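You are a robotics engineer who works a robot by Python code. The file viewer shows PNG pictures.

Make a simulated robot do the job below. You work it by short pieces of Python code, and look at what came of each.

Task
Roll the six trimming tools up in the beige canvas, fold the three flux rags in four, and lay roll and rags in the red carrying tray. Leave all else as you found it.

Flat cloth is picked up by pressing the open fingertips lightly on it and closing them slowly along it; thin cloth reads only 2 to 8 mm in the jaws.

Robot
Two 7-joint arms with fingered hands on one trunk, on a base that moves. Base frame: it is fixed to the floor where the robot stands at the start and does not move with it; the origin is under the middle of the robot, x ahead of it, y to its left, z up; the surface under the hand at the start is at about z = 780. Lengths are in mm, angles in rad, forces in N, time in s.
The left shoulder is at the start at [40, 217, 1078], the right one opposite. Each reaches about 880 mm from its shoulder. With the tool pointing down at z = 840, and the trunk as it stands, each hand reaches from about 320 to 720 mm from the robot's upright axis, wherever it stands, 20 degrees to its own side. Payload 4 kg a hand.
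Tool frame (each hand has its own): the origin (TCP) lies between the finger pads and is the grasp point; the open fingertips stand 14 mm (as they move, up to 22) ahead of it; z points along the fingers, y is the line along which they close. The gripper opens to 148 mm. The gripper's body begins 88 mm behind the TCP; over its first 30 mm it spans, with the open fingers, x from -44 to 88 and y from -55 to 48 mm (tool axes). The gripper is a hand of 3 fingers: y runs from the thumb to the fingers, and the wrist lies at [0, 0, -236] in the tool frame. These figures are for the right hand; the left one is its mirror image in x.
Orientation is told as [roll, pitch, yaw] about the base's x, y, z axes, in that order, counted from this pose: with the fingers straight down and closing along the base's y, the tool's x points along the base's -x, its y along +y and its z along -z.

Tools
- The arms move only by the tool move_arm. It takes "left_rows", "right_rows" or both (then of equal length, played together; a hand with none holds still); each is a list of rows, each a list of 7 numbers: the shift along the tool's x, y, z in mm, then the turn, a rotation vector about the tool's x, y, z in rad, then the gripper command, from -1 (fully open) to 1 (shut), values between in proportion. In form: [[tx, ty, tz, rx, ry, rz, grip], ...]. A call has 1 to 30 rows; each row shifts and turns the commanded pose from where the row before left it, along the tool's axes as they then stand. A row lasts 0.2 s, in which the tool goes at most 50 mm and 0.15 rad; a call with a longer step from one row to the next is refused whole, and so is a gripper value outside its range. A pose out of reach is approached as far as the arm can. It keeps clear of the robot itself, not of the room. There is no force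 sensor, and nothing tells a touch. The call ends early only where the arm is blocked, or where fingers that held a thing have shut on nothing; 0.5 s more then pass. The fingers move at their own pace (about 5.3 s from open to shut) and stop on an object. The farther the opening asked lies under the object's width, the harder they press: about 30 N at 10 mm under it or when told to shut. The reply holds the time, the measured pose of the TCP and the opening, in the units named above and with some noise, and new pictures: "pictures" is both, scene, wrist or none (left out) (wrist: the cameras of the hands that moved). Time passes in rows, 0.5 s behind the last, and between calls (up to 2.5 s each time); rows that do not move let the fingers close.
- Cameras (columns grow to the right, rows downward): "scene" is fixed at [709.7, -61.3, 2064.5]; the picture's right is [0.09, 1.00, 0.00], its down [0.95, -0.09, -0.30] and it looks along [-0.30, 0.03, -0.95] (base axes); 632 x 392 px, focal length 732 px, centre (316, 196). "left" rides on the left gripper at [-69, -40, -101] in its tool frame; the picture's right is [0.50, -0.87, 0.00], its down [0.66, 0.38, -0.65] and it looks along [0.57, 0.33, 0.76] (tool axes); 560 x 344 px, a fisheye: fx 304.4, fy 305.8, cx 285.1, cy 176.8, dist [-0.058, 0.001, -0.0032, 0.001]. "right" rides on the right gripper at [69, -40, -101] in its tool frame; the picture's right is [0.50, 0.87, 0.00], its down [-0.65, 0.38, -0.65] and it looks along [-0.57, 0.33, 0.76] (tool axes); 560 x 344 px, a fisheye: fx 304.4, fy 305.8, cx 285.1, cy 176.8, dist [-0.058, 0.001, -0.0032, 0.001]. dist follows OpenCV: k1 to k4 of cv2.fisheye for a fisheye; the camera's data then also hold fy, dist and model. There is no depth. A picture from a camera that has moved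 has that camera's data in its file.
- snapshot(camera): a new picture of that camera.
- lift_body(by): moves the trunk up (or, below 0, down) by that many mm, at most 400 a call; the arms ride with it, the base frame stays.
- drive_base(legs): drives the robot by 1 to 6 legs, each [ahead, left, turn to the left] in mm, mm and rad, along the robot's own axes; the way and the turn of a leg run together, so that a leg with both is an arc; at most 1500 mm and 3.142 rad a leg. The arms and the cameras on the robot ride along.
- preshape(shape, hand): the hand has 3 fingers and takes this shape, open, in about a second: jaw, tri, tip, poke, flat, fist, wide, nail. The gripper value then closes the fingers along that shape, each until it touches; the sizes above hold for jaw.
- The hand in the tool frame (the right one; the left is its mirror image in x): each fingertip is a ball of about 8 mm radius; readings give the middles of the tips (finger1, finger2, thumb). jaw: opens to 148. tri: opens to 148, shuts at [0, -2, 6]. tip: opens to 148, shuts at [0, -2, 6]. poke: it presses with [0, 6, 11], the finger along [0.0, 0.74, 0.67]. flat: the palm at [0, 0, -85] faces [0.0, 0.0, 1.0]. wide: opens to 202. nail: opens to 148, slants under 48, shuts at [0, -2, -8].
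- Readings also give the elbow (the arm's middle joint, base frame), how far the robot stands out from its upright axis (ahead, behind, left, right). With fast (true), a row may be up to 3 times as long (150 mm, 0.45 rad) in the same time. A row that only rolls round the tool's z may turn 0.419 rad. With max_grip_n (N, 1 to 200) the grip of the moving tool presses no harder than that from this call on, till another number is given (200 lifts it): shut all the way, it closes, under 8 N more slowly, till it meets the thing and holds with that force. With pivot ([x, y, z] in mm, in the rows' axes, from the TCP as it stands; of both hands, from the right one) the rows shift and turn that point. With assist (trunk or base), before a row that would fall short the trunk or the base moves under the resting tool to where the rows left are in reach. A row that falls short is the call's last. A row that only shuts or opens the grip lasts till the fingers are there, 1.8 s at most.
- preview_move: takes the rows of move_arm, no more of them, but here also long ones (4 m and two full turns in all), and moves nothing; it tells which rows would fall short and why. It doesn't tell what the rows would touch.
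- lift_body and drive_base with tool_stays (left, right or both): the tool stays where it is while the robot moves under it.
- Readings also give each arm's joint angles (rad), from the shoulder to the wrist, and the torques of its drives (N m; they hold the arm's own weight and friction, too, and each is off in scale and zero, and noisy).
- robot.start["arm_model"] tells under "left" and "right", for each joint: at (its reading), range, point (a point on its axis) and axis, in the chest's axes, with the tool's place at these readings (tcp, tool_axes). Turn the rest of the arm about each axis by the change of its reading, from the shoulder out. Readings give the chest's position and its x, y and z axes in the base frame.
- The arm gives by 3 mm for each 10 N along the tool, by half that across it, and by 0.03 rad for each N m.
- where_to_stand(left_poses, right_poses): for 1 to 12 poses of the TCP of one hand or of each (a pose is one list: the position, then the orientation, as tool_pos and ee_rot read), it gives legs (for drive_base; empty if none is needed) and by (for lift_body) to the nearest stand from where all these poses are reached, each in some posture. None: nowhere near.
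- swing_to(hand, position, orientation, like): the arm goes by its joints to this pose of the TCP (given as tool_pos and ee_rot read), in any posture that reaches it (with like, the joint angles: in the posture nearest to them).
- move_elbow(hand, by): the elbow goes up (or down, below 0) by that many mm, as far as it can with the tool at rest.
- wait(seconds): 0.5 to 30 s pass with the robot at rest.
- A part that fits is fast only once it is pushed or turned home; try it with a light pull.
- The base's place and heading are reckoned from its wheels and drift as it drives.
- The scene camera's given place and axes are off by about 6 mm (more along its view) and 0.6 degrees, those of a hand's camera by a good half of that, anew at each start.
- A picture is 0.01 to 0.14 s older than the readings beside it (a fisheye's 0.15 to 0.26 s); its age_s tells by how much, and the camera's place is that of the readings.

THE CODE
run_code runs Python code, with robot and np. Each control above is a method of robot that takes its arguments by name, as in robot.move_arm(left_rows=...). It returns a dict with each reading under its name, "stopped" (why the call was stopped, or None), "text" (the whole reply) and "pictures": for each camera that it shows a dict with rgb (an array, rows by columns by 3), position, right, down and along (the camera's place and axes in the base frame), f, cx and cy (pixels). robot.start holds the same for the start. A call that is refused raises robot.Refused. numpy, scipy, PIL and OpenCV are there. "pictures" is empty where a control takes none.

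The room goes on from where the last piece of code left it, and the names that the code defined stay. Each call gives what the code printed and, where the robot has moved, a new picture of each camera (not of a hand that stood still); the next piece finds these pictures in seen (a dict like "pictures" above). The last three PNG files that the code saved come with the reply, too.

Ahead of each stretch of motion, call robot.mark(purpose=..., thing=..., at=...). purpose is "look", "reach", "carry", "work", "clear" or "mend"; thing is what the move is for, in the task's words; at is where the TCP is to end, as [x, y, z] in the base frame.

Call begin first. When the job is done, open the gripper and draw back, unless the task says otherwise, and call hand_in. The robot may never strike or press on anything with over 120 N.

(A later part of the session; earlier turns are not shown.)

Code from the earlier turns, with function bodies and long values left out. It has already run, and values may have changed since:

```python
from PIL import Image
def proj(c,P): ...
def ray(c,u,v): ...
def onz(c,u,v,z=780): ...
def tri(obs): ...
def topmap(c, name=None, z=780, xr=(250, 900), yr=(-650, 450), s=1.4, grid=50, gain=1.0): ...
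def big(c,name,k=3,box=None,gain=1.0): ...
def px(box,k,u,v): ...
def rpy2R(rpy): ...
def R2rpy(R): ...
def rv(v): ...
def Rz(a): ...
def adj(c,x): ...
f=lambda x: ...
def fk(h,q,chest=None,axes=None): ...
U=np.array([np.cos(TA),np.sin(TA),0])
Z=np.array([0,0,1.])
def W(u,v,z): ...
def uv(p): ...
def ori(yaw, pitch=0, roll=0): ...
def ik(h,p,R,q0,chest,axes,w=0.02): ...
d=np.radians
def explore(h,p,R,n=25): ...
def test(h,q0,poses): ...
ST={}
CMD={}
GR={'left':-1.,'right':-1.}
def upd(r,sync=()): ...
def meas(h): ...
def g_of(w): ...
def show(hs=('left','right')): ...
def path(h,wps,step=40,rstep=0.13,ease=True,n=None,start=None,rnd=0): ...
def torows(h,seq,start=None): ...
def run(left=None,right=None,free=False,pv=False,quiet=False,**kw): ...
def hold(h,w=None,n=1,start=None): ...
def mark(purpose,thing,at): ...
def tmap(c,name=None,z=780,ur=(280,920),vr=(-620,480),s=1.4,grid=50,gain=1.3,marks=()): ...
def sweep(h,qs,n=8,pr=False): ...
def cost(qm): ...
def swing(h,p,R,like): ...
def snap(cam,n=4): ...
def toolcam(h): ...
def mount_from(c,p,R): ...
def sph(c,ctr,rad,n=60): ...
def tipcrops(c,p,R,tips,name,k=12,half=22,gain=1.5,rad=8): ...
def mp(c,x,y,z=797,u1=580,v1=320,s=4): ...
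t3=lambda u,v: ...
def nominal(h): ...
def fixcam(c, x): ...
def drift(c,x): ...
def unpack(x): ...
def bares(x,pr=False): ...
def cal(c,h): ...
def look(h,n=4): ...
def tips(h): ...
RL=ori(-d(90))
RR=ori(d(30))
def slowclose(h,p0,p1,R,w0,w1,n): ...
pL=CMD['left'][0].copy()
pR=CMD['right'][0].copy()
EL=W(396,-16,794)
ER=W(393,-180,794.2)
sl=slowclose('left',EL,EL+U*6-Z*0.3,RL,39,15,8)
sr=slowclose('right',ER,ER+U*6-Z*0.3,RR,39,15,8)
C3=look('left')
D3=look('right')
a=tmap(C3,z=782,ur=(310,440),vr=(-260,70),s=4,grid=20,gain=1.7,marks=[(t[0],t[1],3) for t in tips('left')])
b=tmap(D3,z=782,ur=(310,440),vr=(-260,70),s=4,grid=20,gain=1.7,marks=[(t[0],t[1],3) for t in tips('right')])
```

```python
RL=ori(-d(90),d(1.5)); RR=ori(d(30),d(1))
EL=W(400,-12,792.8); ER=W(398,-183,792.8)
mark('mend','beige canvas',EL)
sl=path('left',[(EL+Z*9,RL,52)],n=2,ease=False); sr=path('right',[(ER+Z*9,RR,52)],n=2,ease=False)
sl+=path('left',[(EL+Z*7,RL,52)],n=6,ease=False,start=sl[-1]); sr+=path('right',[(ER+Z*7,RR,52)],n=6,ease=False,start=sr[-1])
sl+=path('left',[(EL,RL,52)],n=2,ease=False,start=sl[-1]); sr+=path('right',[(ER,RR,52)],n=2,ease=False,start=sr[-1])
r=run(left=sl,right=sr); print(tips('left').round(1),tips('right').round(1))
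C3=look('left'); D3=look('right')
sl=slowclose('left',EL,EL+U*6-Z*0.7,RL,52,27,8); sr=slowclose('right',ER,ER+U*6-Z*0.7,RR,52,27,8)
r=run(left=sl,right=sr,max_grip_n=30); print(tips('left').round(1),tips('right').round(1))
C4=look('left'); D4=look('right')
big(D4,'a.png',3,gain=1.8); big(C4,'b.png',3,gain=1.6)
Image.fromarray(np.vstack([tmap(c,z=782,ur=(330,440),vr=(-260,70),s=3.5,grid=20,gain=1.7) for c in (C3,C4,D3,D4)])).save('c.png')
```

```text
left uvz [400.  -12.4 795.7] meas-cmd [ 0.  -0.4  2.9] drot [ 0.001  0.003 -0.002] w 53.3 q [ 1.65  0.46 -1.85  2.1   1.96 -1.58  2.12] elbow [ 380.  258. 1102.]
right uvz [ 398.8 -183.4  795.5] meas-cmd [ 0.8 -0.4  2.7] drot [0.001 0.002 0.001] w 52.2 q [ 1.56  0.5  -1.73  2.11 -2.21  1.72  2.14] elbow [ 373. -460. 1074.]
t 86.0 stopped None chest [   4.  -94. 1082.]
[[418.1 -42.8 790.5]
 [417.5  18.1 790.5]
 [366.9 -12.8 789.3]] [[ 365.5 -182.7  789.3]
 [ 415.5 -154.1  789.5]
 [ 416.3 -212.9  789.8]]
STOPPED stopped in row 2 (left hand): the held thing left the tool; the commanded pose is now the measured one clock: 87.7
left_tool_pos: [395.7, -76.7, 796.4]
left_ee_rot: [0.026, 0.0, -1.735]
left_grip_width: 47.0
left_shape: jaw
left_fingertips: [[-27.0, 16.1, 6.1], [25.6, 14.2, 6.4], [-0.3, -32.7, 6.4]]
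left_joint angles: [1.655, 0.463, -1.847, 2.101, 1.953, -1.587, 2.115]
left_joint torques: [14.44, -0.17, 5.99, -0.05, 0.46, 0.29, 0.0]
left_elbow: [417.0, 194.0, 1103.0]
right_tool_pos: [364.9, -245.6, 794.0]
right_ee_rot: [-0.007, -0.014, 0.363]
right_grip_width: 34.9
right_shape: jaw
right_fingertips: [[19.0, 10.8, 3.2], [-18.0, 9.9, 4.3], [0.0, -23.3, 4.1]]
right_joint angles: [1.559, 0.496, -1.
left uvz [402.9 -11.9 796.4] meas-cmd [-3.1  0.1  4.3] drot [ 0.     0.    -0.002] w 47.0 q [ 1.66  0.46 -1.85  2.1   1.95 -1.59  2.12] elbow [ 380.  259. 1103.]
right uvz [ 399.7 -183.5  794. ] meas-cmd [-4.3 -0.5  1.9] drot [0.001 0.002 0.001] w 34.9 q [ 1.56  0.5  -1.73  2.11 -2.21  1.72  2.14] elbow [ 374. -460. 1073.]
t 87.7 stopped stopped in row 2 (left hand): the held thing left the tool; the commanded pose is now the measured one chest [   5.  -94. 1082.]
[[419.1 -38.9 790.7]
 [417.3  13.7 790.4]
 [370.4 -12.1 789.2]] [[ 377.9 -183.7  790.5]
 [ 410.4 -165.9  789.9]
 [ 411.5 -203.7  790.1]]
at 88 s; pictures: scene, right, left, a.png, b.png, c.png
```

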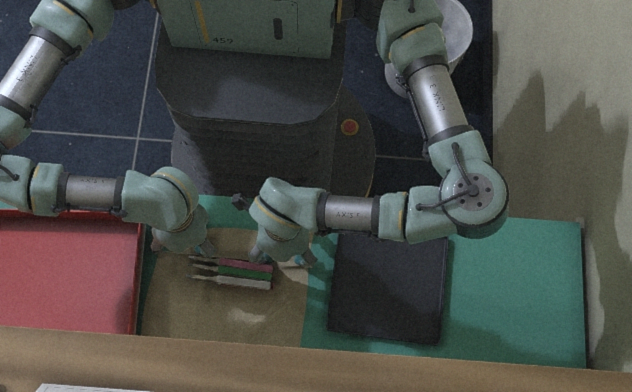

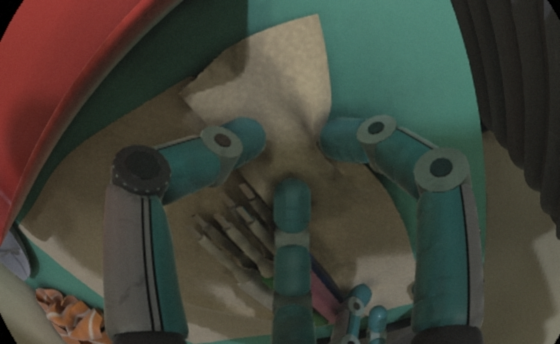

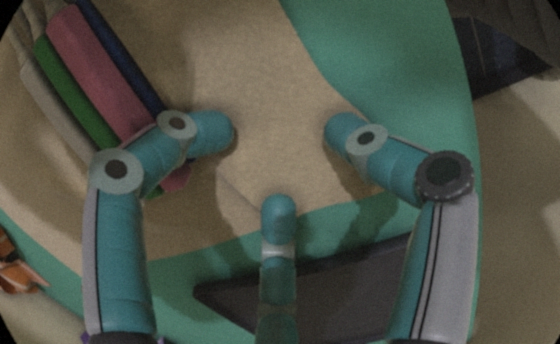

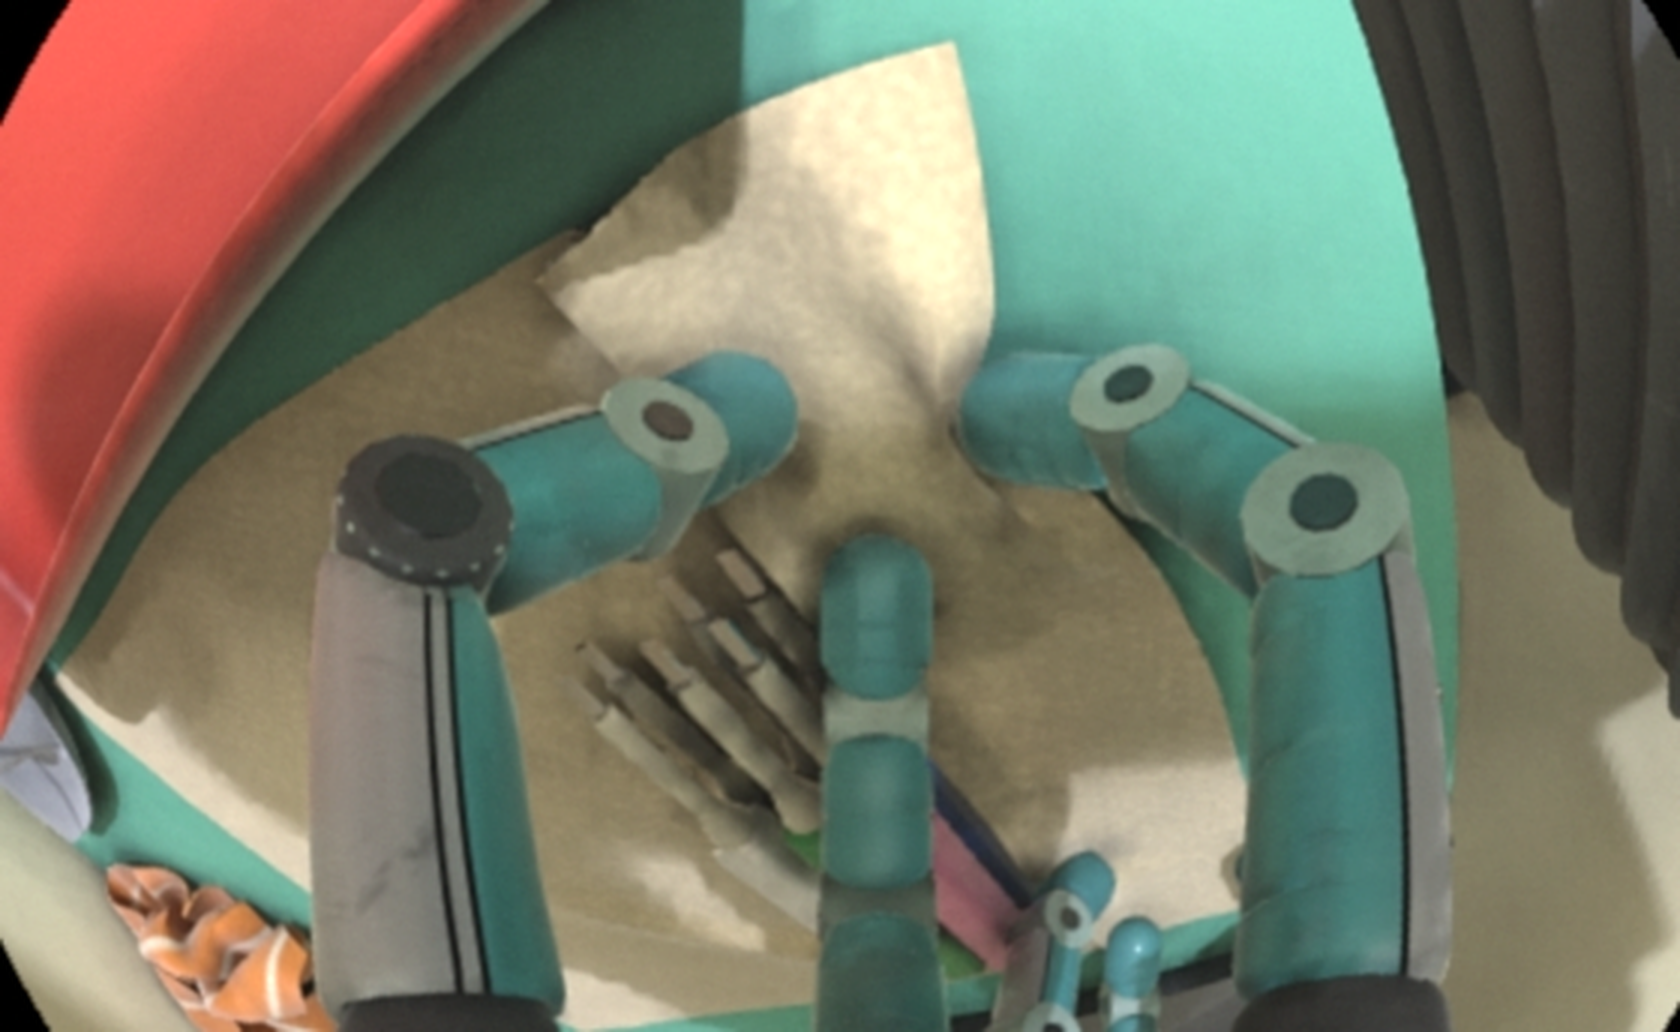

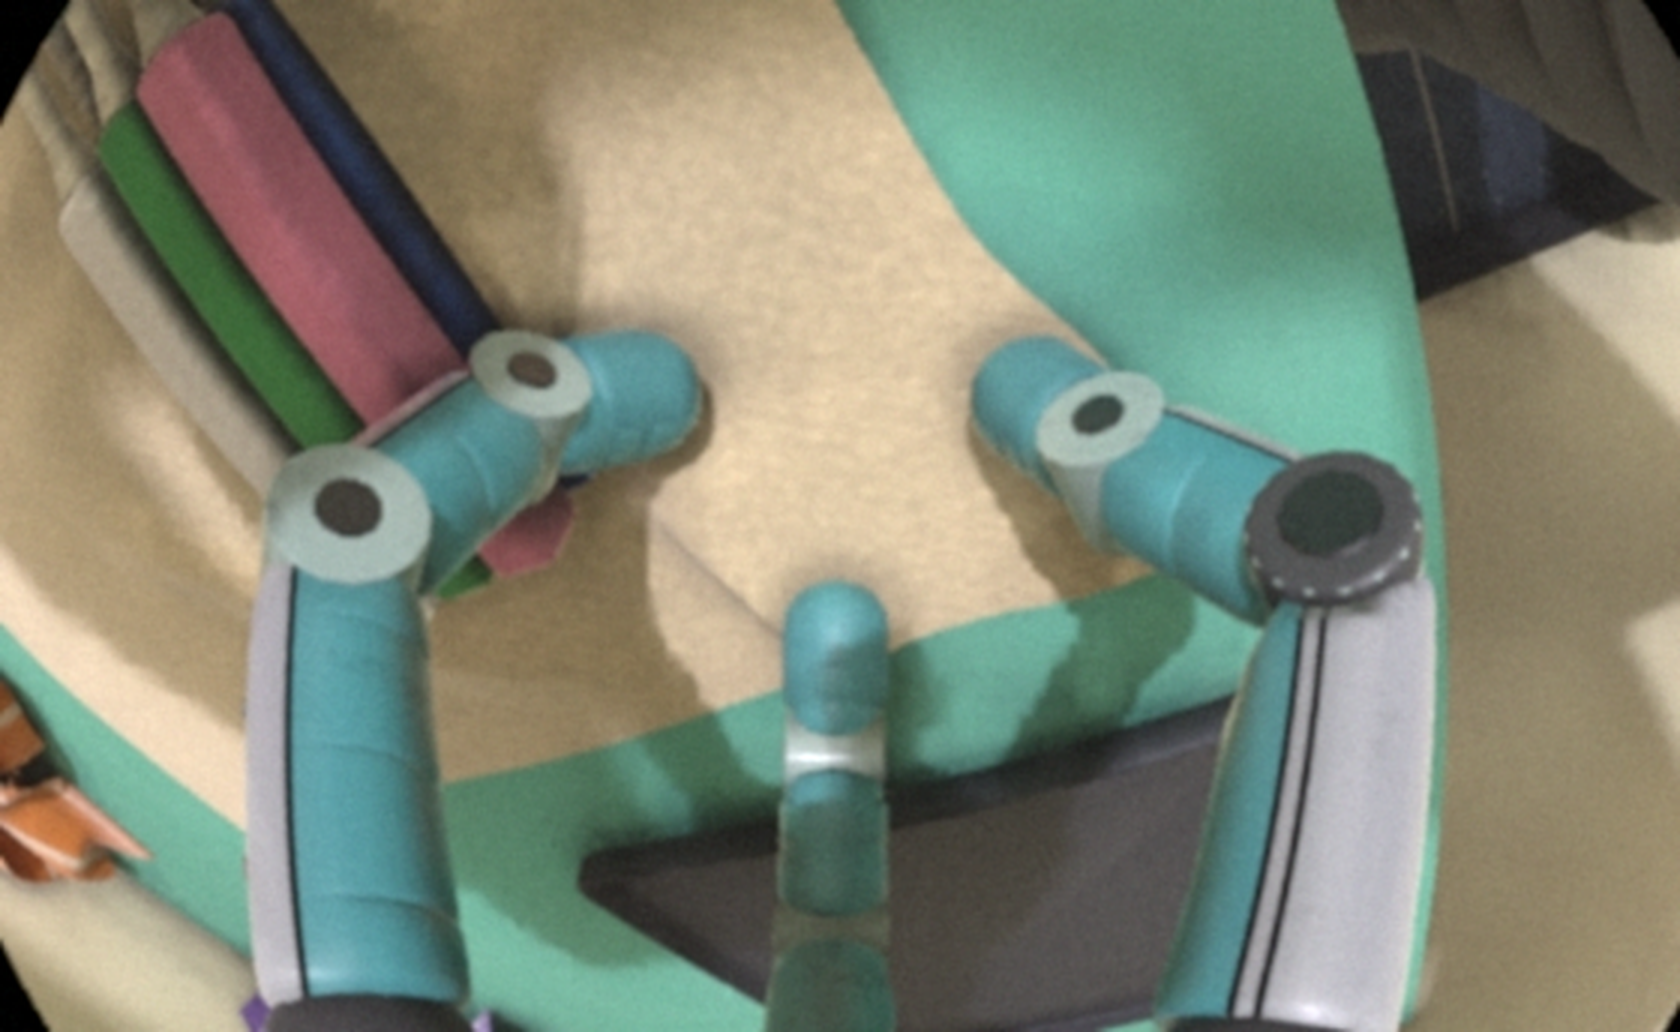

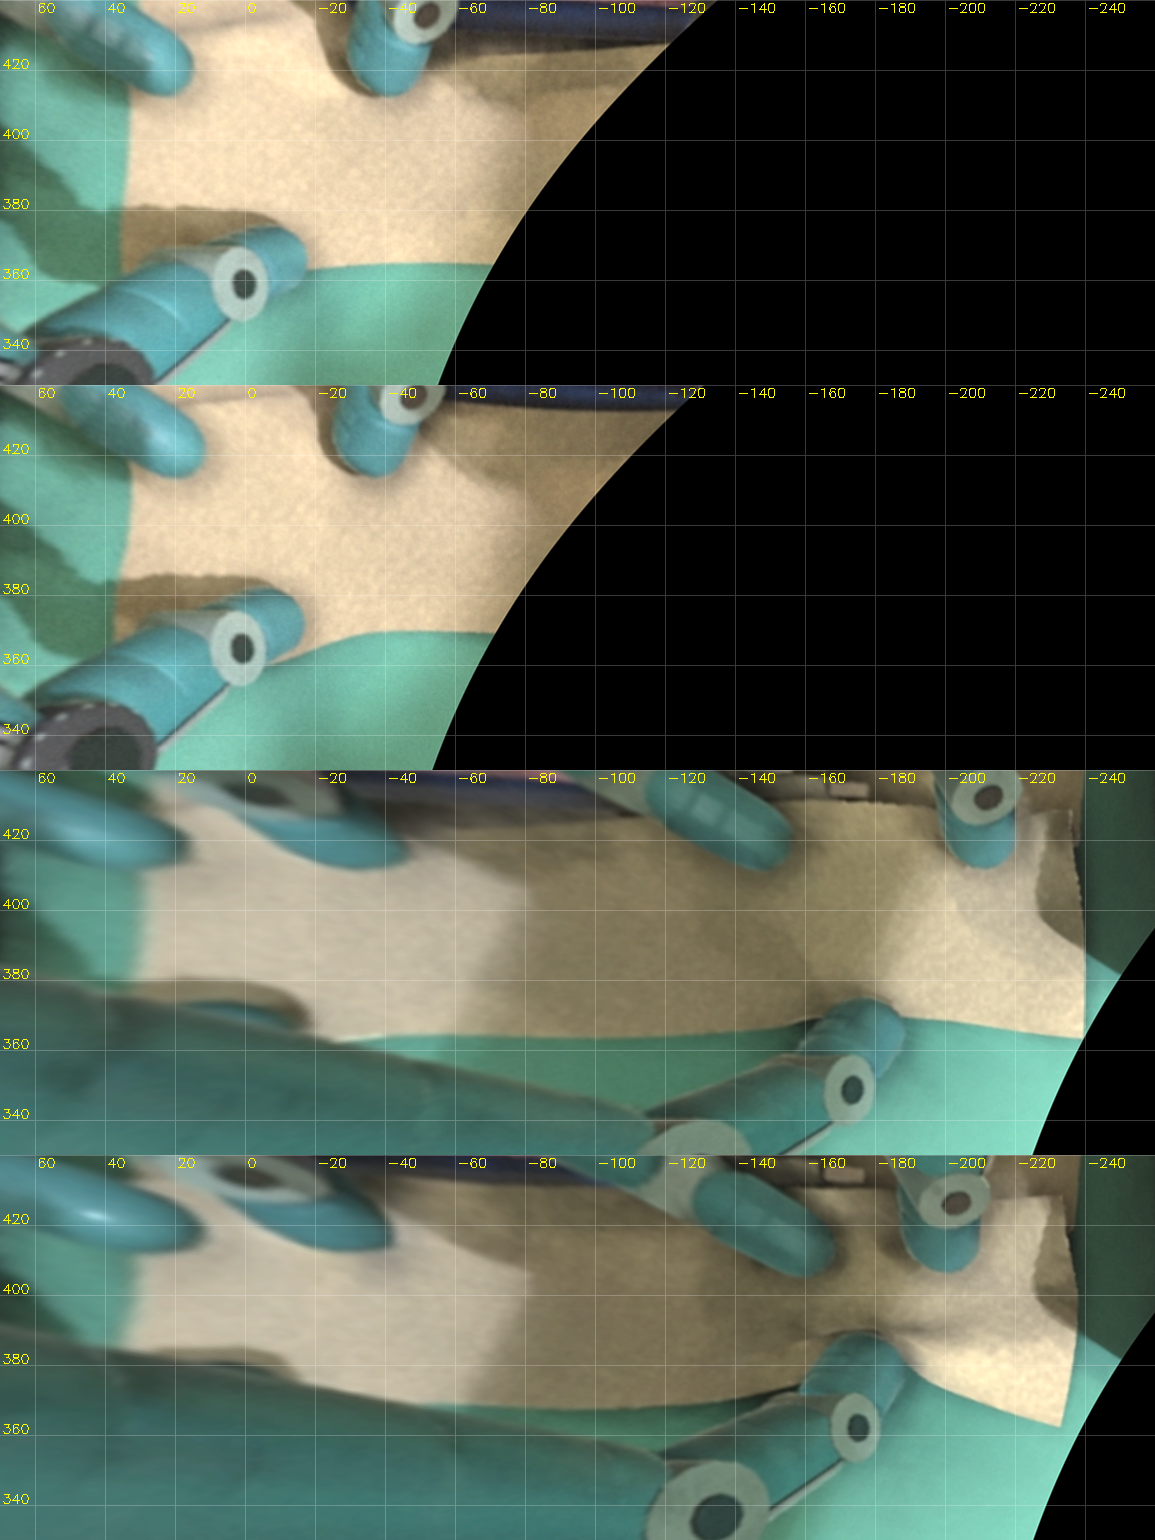

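```python
GR['left']=g_of(47)
p=CMD['right'][0].copy(); p[2]=792.5
sr=path('right',[(p+U*5,RR,0)],n=6,ease=False); sr+=hold('right',0,1,sr[-1])
r=run(right=sr,max_grip_n=30); print(ST['right_fingertips'],tips('left').round(1),tips('right').round(1))
C4=look('left'); D4=look('right')
big(D4,'a.png',3,gain=1.8); big(C4,'b.png',2,gain=1.6)
```

```text
right uvz [ 403.5 -183.4  793.3] meas-cmd [-1.3  0.1  0.8] drot [0.002 0.004 0.001] w 14.9 q [ 1.56  0.5  -1.73  2.09 -2.21  1.72  2.12] elbow [ 374. -459. 1073.]
t 89.9 stopped None chest [   4.  -94. 1082.]
[[6.9, 4.3, 0.2], [-5.1, 1.1, 1.5], [-0.4, -7.7, 2.4]] [[417.4 -38.9 790.4]
 [416.5  13.7 789.8]
 [370.5 -11.9 790. ]] [[ 395.3 -183.2  793. ]
 [ 407.3 -179.9  791.9]
 [ 407.7 -189.9  790.9]]
at 90 s; pictures: scene, right, a.png, b.png
```

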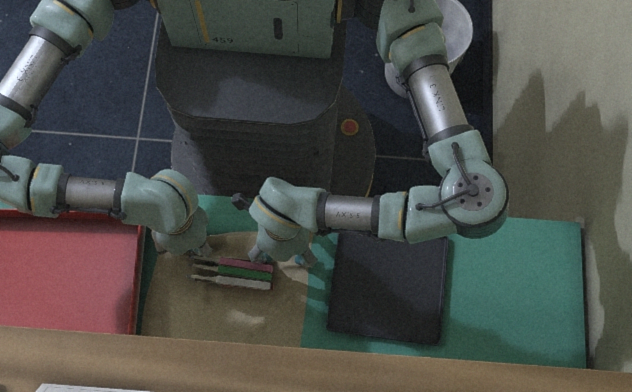

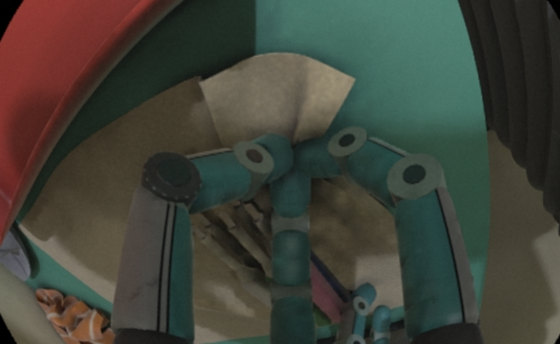

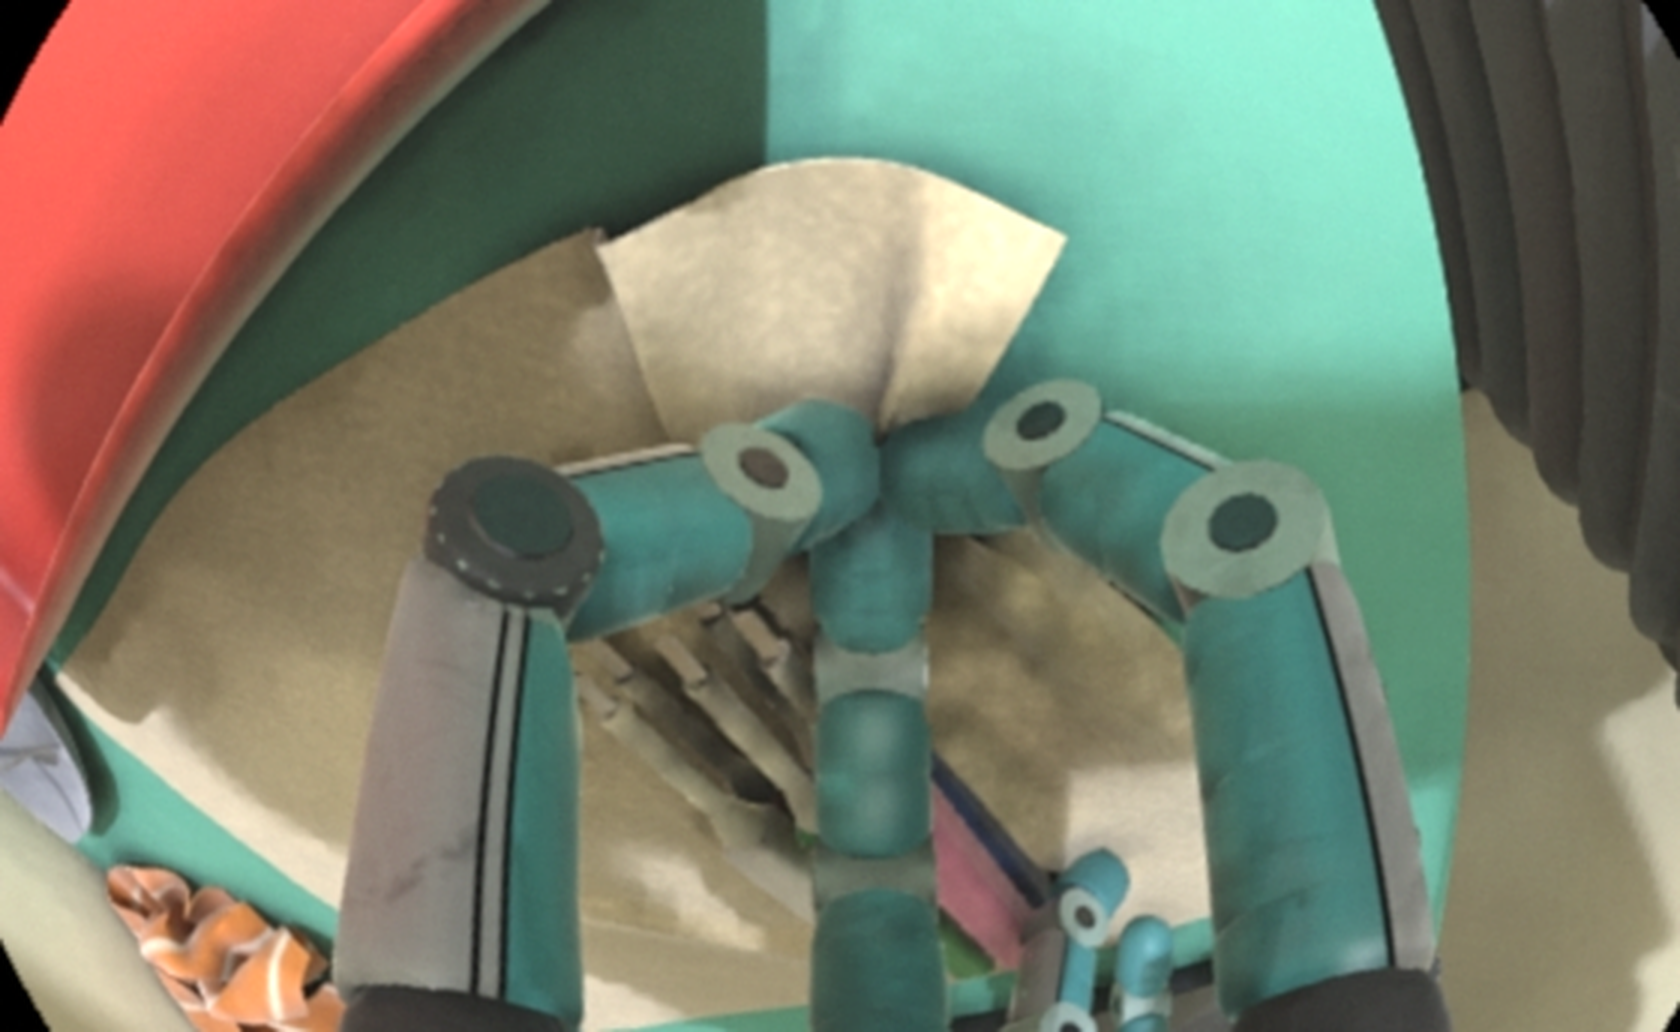

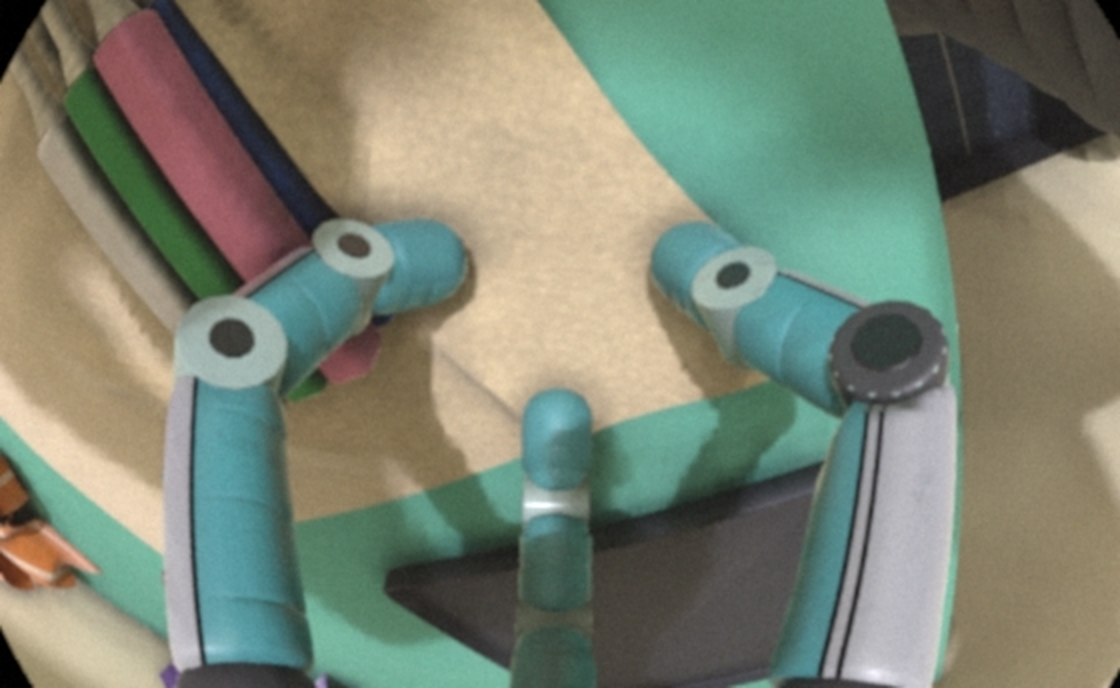

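```python
EL=W(388,-14,793)
mark('mend','beige canvas',EL)
sl=path('left',[(CMD['left'][0]+Z*7,RL,47),(EL+Z*9,RL,47),(EL,RL,47)],n=5,ease=False)
r=run(left=sl); print(tips('left').round(1))
sl=path('left',[(EL+U*9-Z*0.6,RL,0)],n=9,ease=False); sl+=hold('left',0,1,sl[-1])
r=run(left=sl,max_grip_n=30); print(ST['left_fingertips'],tips('left').round(1),ST['right_fingertips'])
C4=look('left'); big(C4,'b.png',3,gain=1.6)
```

```text
left uvz [386.7 -14.  795.3] meas-cmd [-1.3 -0.   2.3] drot [ 0.002  0.003 -0.004] w 47.2 q [ 1.66  0.45 -1.86  2.15  1.94 -1.58  2.16] elbow [ 382.  256. 1104.]
t 91.6 stopped None chest [   4.  -94. 1082.]
[[402.2 -41.5 789.2]
 [403.2  13.  789.9]
 [355.8 -13.8 788.3]]
left uvz [392.7 -14.7 796.9] meas-cmd [-4.3 -0.7  4.5] drot [ 0.003  0.017 -0.004] w 14.8 q [ 1.66  0.45 -1.85  2.11  1.97 -1.58  2.12] elbow [ 382.  256. 1104.]
t 94.3 stopped None chest [   2.  -93. 1082.]
[[0.2, -1.1, 5.8], [22.7, 13.6, 6.3], [0.2, -21.8, 8.4]] [[391.7 -14.4 791.1]
 [406.5   8.  790.7]
 [371.  -14.4 788.3]] [[5.1, 2.8, 0.9], [-5.1, 1.1, 1.5], [-0.4, -7.7, 2.4]]
at 95 s; pictures: scene, left, b.png
```

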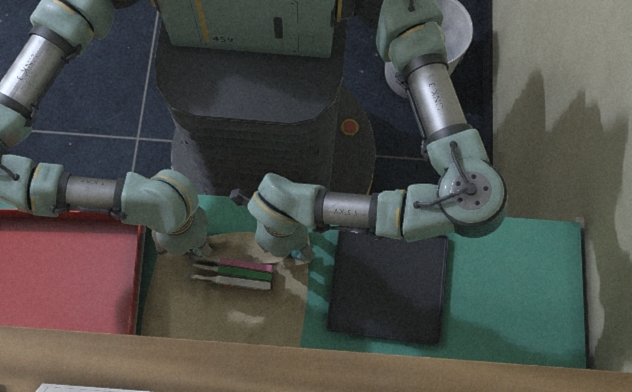

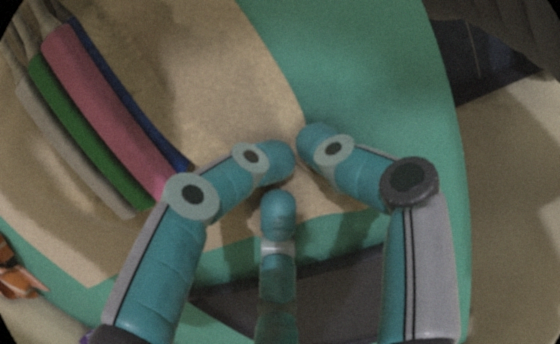

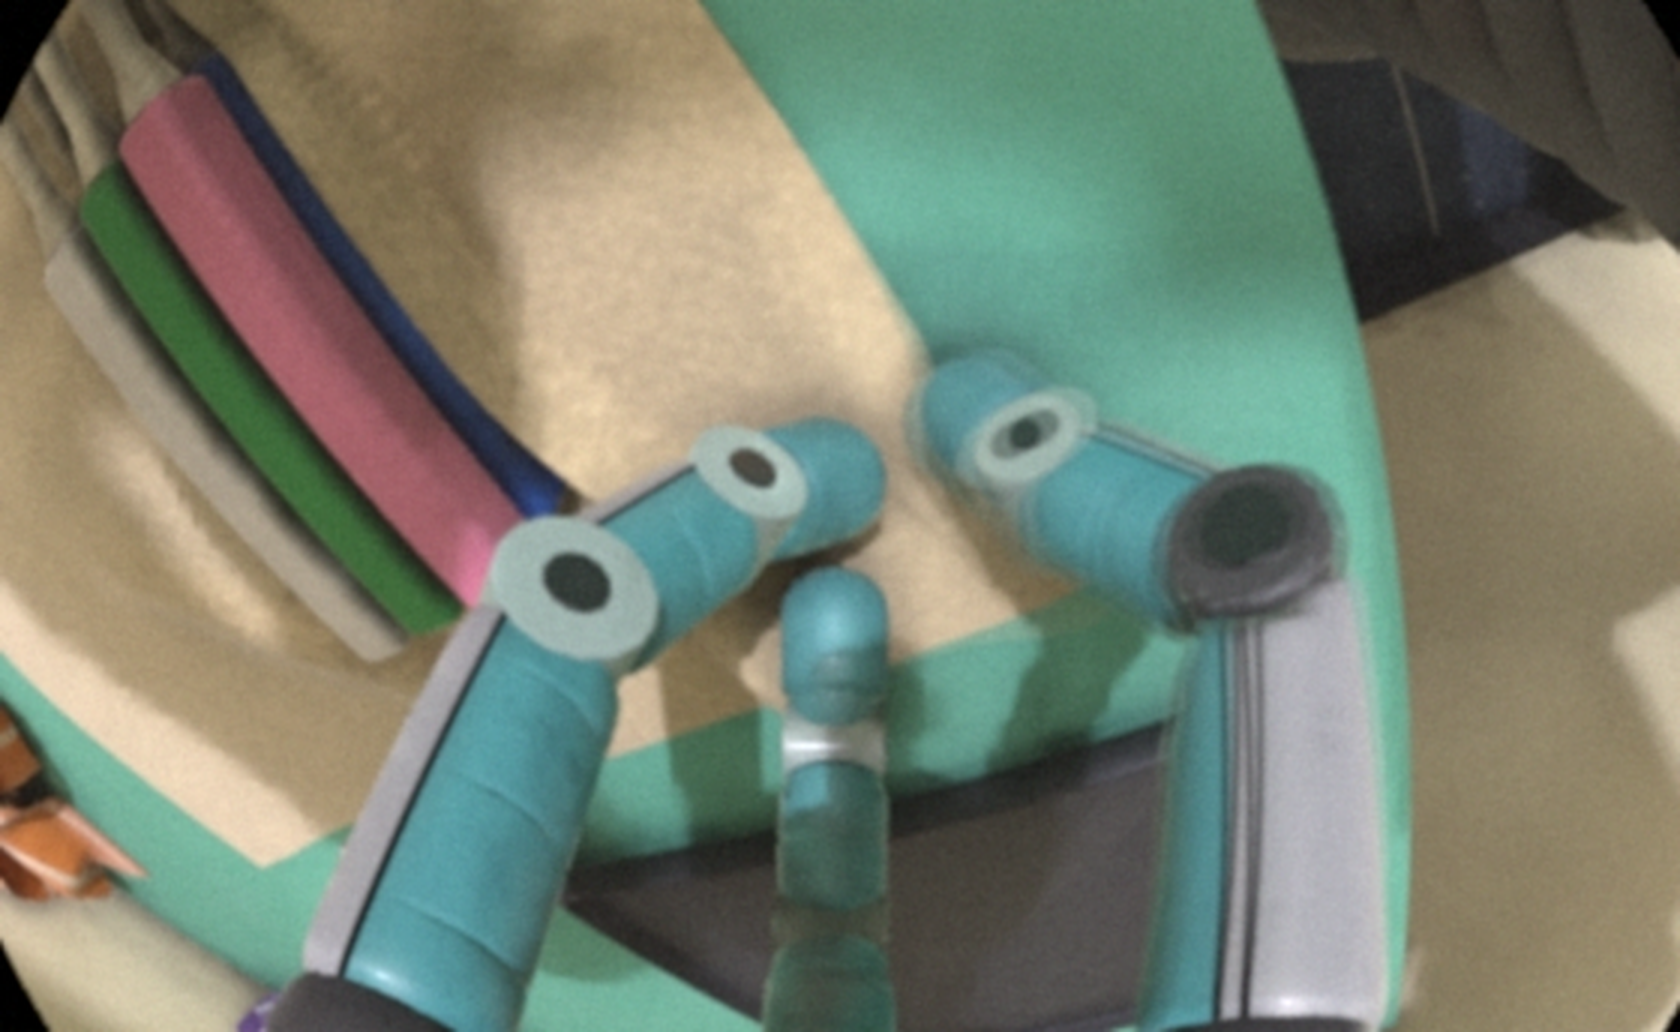

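```python
p=CMD['left'][0]+Z*2.0-U*1
sl=path('left',[(p,RL,0)],n=3,ease=False); sl+=hold('left',0,4,sl[-1])
r=run(left=sl); print(ST['left_fingertips'],tips('left').round(1),ST['right_fingertips'])
C4=look('left',1); big(C4,'b.png',3,gain=1.6)
```

```text
left uvz [395.6 -13.7 793.7] meas-cmd [-0.4  0.3 -0.7] drot [-0.    -0.002 -0.002] w 0.0 q [ 1.66  0.46 -1.86  2.12  1.94 -1.58  2.14] elbow [ 382.  256. 1103.]
t 97.0 stopped None chest [   4.  -94. 1082.]
[[27.7, -15.1, -17.7], [4.9, 10.4, -1.2], [-0.2, 4.2, 2.9]] [[380.1  14.1 811. ]
 [406.   -8.8 795.2]
 [399.9 -13.9 790.9]] [[5.1, 2.8, 0.9], [-5.1, 1.1, 1.5], [-0.4, -7.7, 2.4]]
at 97 s; pictures: scene, left, b.png
```

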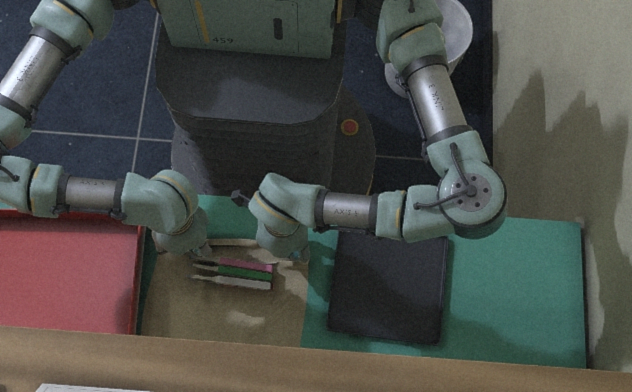

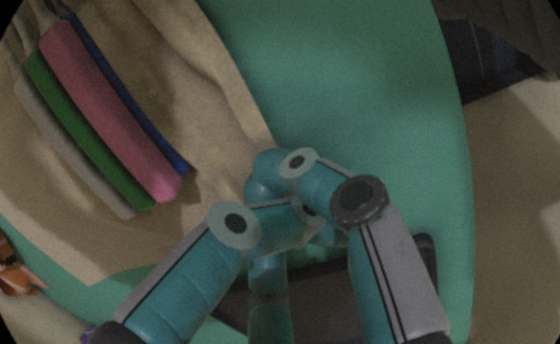

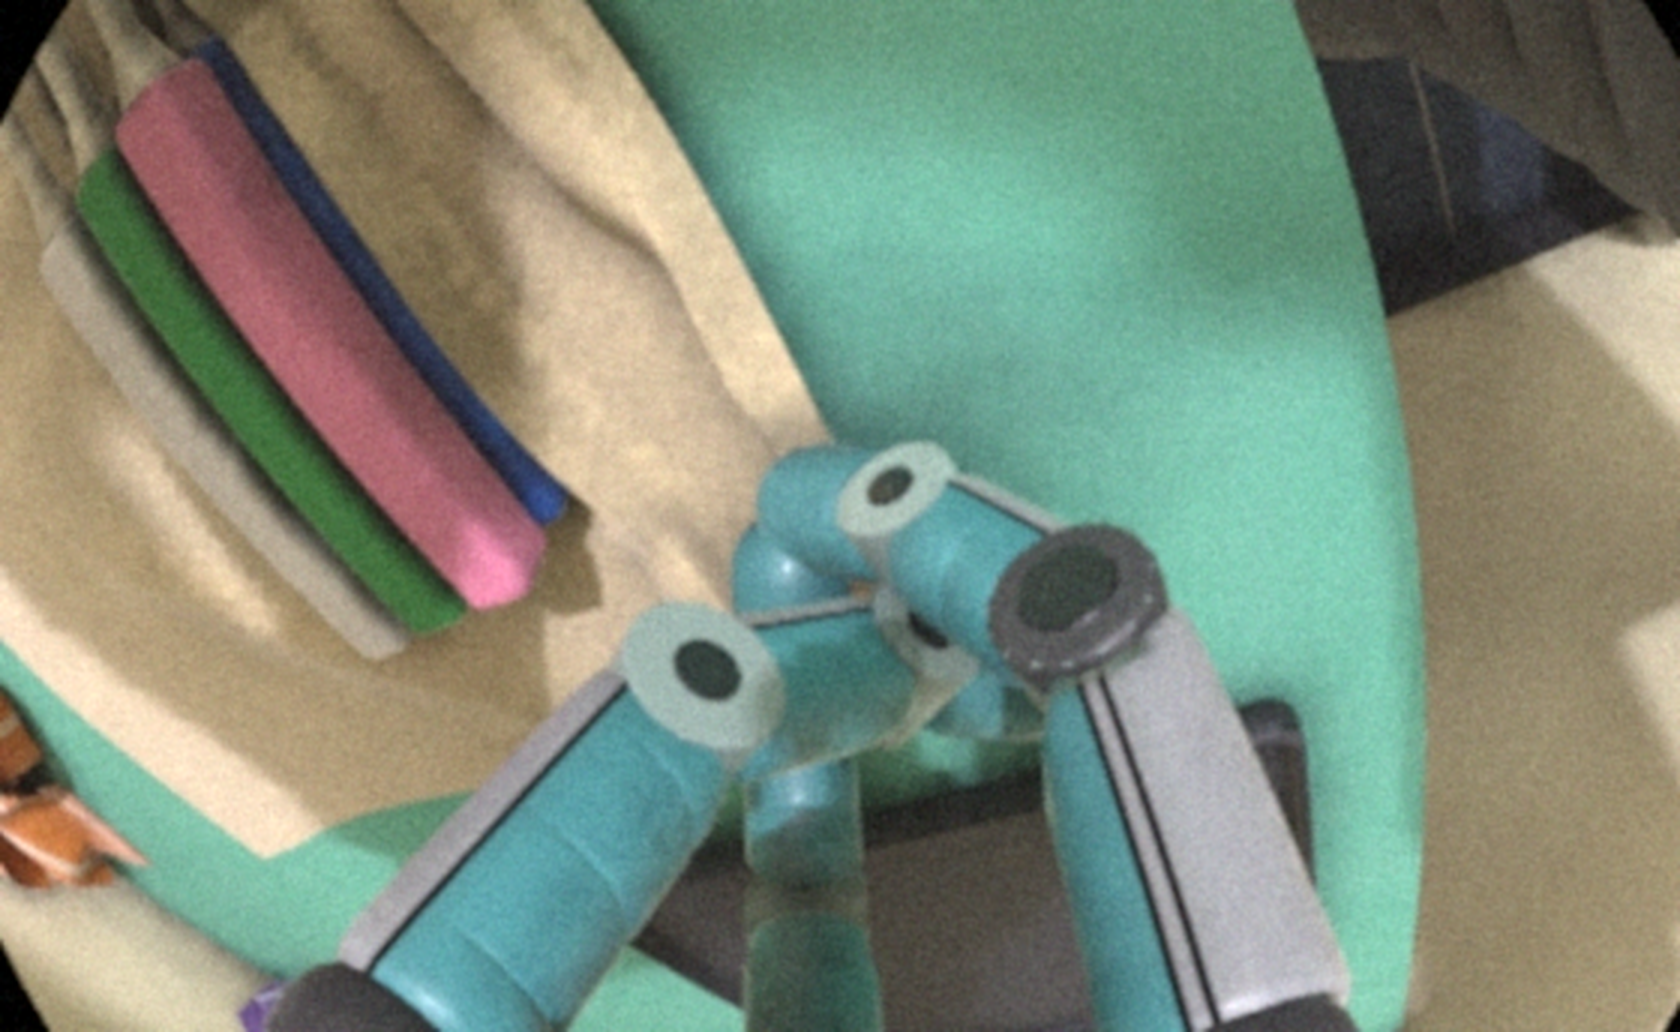

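```python
mark('work','beige canvas',CMD['left'][0]+Z*22)
sl=path('left',[(CMD['left'][0]+Z*22,RL)],n=5); sr=path('right',[(CMD['right'][0]+Z*22-U*3,RR)],n=5)
r=run(left=sl,right=sr,max_grip_n=15); print(ST['left_fingertips'],ST['right_fingertips'])
big(look('left',1),'a.png',3,gain=1.6); big(look('right',1),'b.png',3,gain=1.8)
```

```text
left uvz [395.8 -14.  815.2] meas-cmd [-0.2 -0.  -1.2] drot [ 0.     0.    -0.002] w 0.0 q [ 1.71  0.46 -1.85  2.13  2.   -1.58  2.14] elbow [ 380.  257. 1122.]
right uvz [ 401.3 -184.   813.7] meas-cmd [-0.4 -0.4 -0.8] drot [0.001 0.002 0.001] w 12.1 q [ 1.6   0.5  -1.71  2.11 -2.17  1.74  2.12] elbow [ 373. -461. 1086.]
t 98.5 stopped None chest [   5.  -94. 1082.]
[[15.4, -6.7, -6.4], [9.7, 8.3, 2.0], [-0.5, -1.6, 5.3]] [[6.4, 3.3, 1.8], [-4.6, 0.9, 2.1], [-0.7, -9.2, 2.6]]
at 99 s; pictures: scene, right, left, a.png, b.png
```

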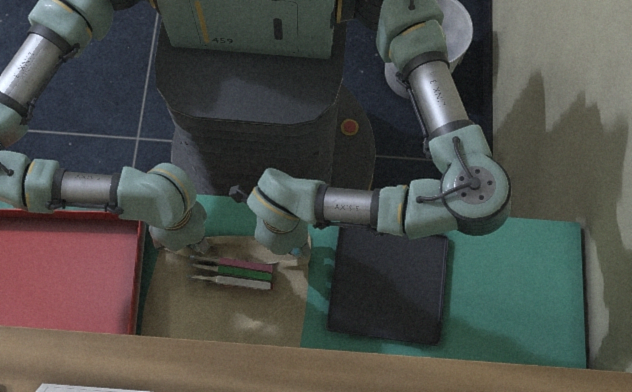

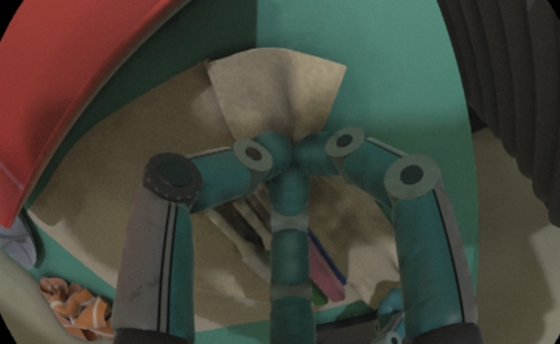

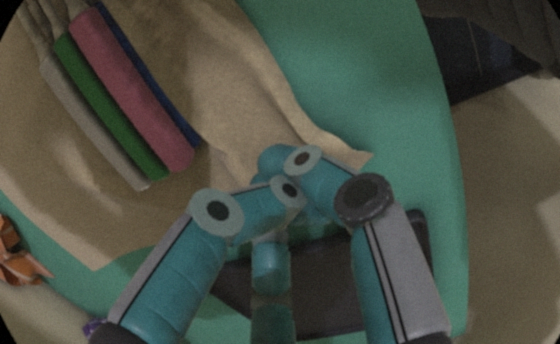

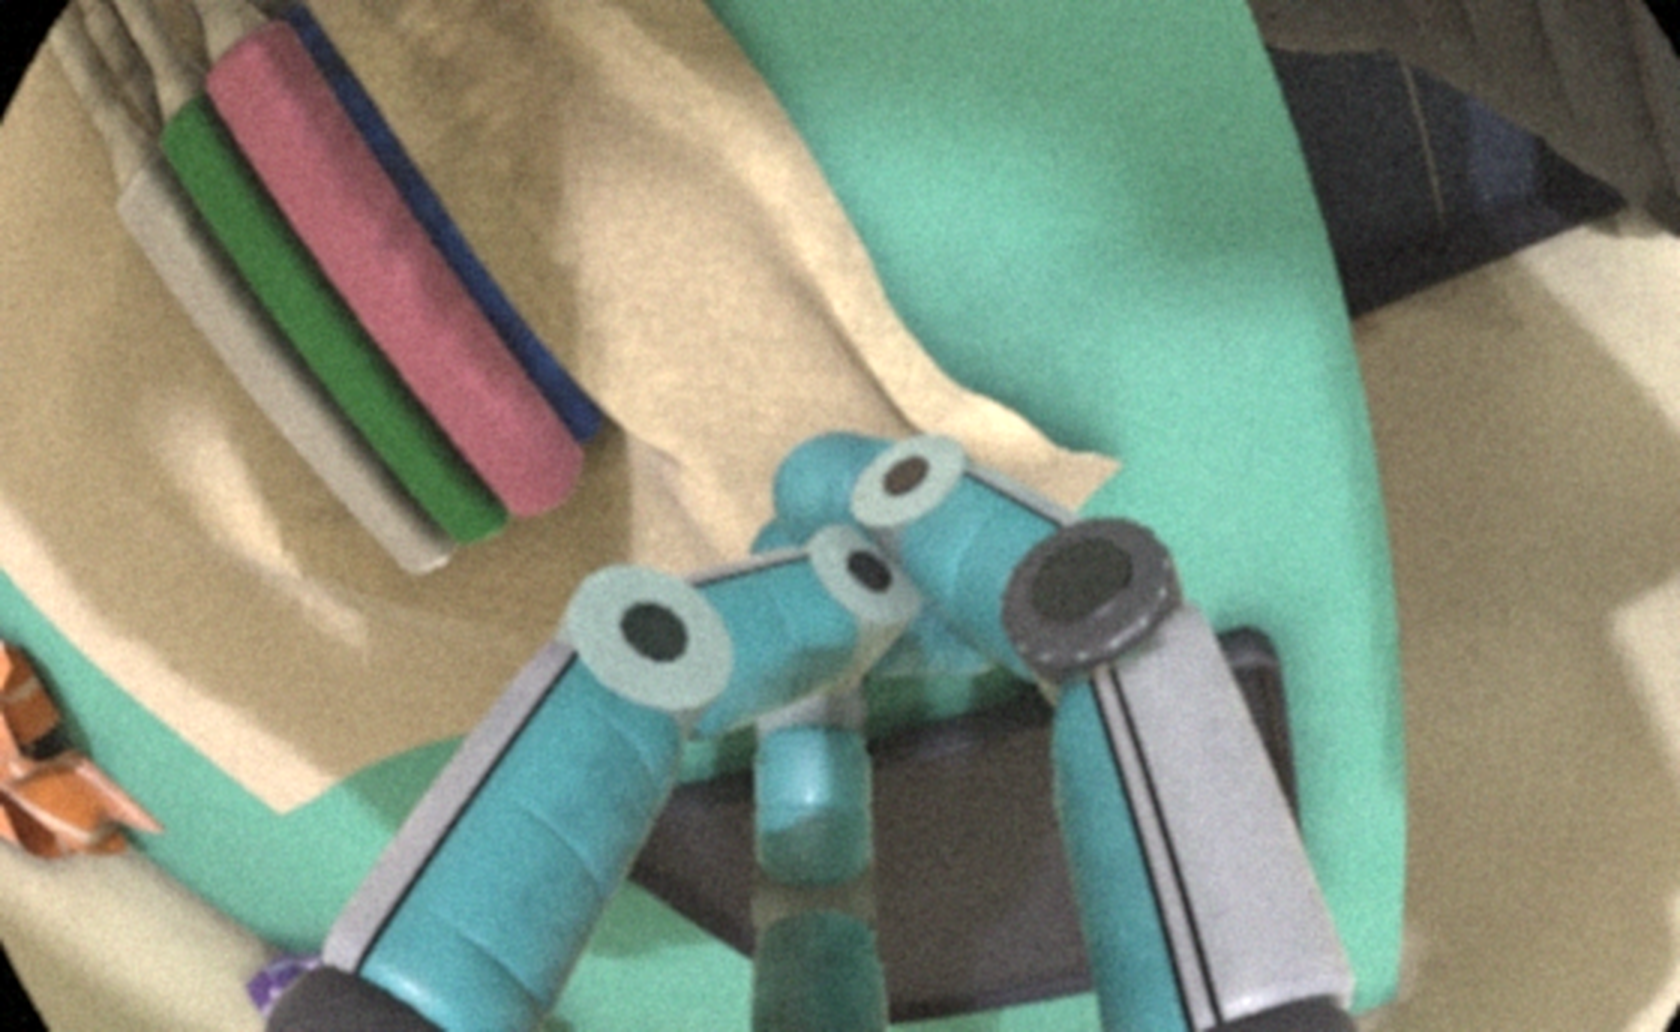

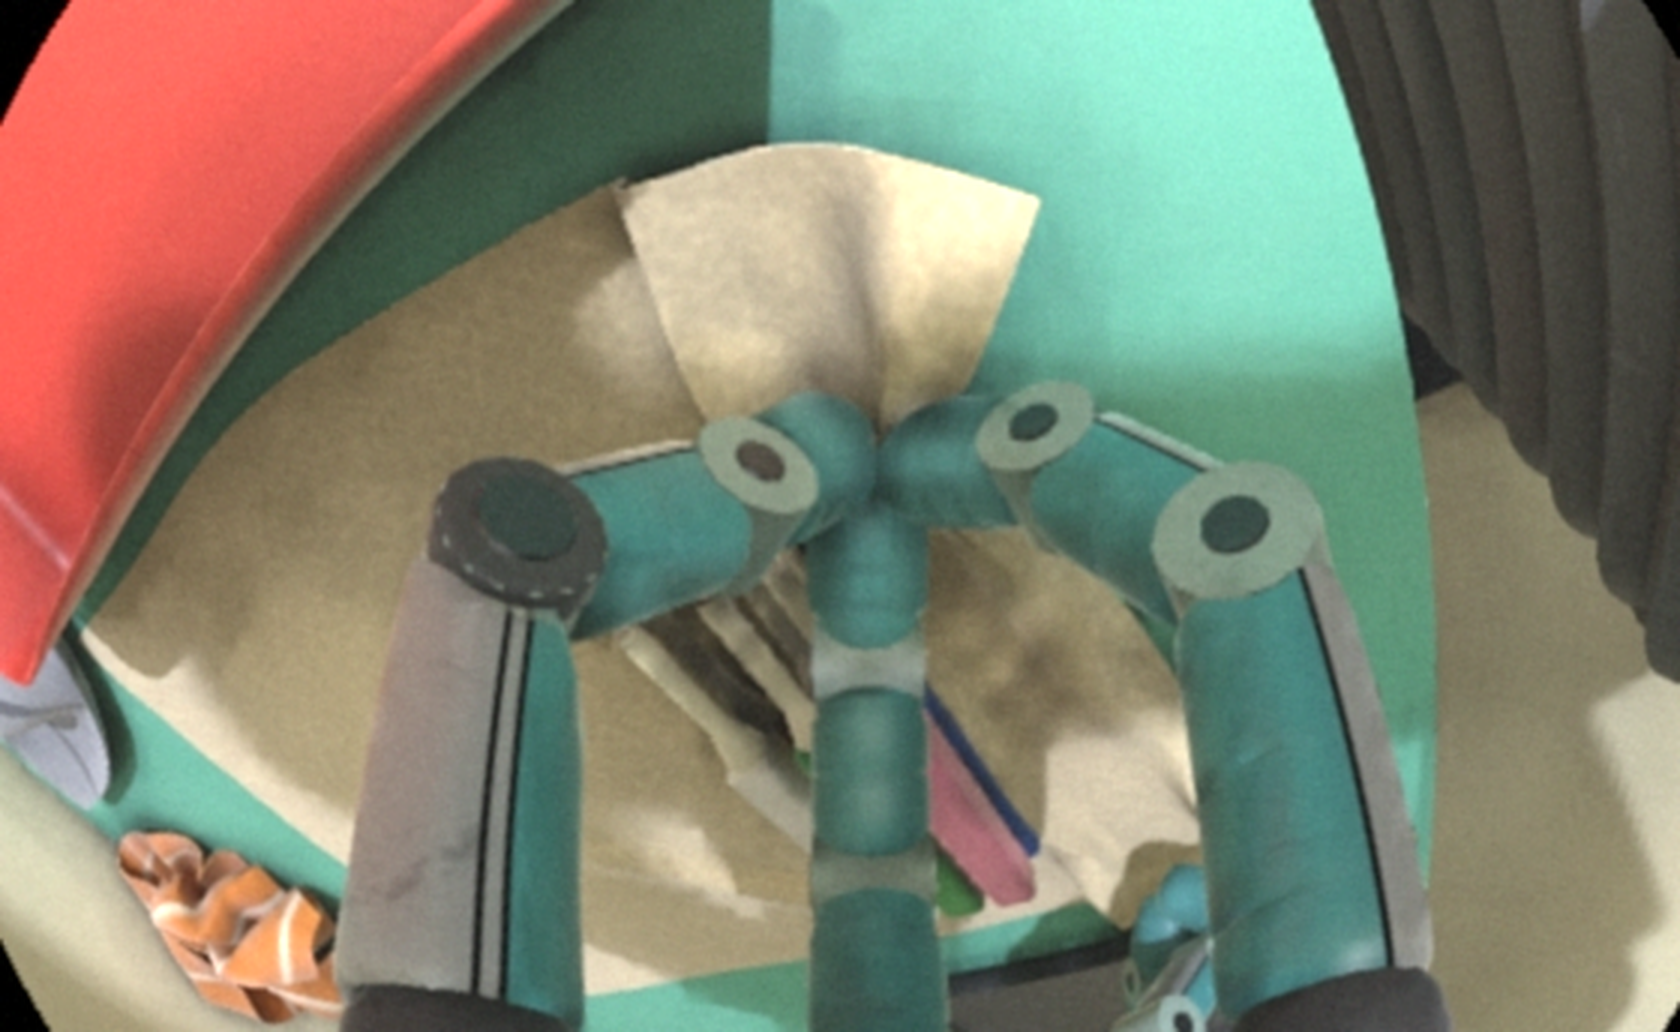

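```python
D5=look('right',3); C5=look('left',3); S5=look('scene',4)
for a,b in(((1065,238),(1040,200)),((600,243),(622,190)),((885,425),(880,425))):
    print(uv(onz(D4,*t3(*a),783)).round(1),uv(onz(D5,*t3(*b),783)).round(1),uv(tri([(D4,*t3(*a)),(D5,*t3(*b))])[0]).round(1))
Image.fromarray(np.vstack([tmap(c,z=783,ur=(340,490),vr=(-260,70),s=3.5,grid=20,gain=1.7) for c in (D4,D5,C5)])).save('a.png')
tmap(S5,'b.png',z=790,ur=(300,580),vr=(-290,90),s=4,grid=20,gain=1.6);
```

```text
[ 365.4 -202.1  783. ] [ 364.2 -200.7  783. ] [ 364.9 -189.8  757.3]
[ 419.9 -232.8  783. ] [ 419.1 -234.7  783. ] [ 409.  -237.9  806.1]
[ 401.3 -186.9  783. ] [ 406.5 -175.4  783. ] [ 414.  -162.   751.8]
at 99 s; pictures: a.png, b.png
```

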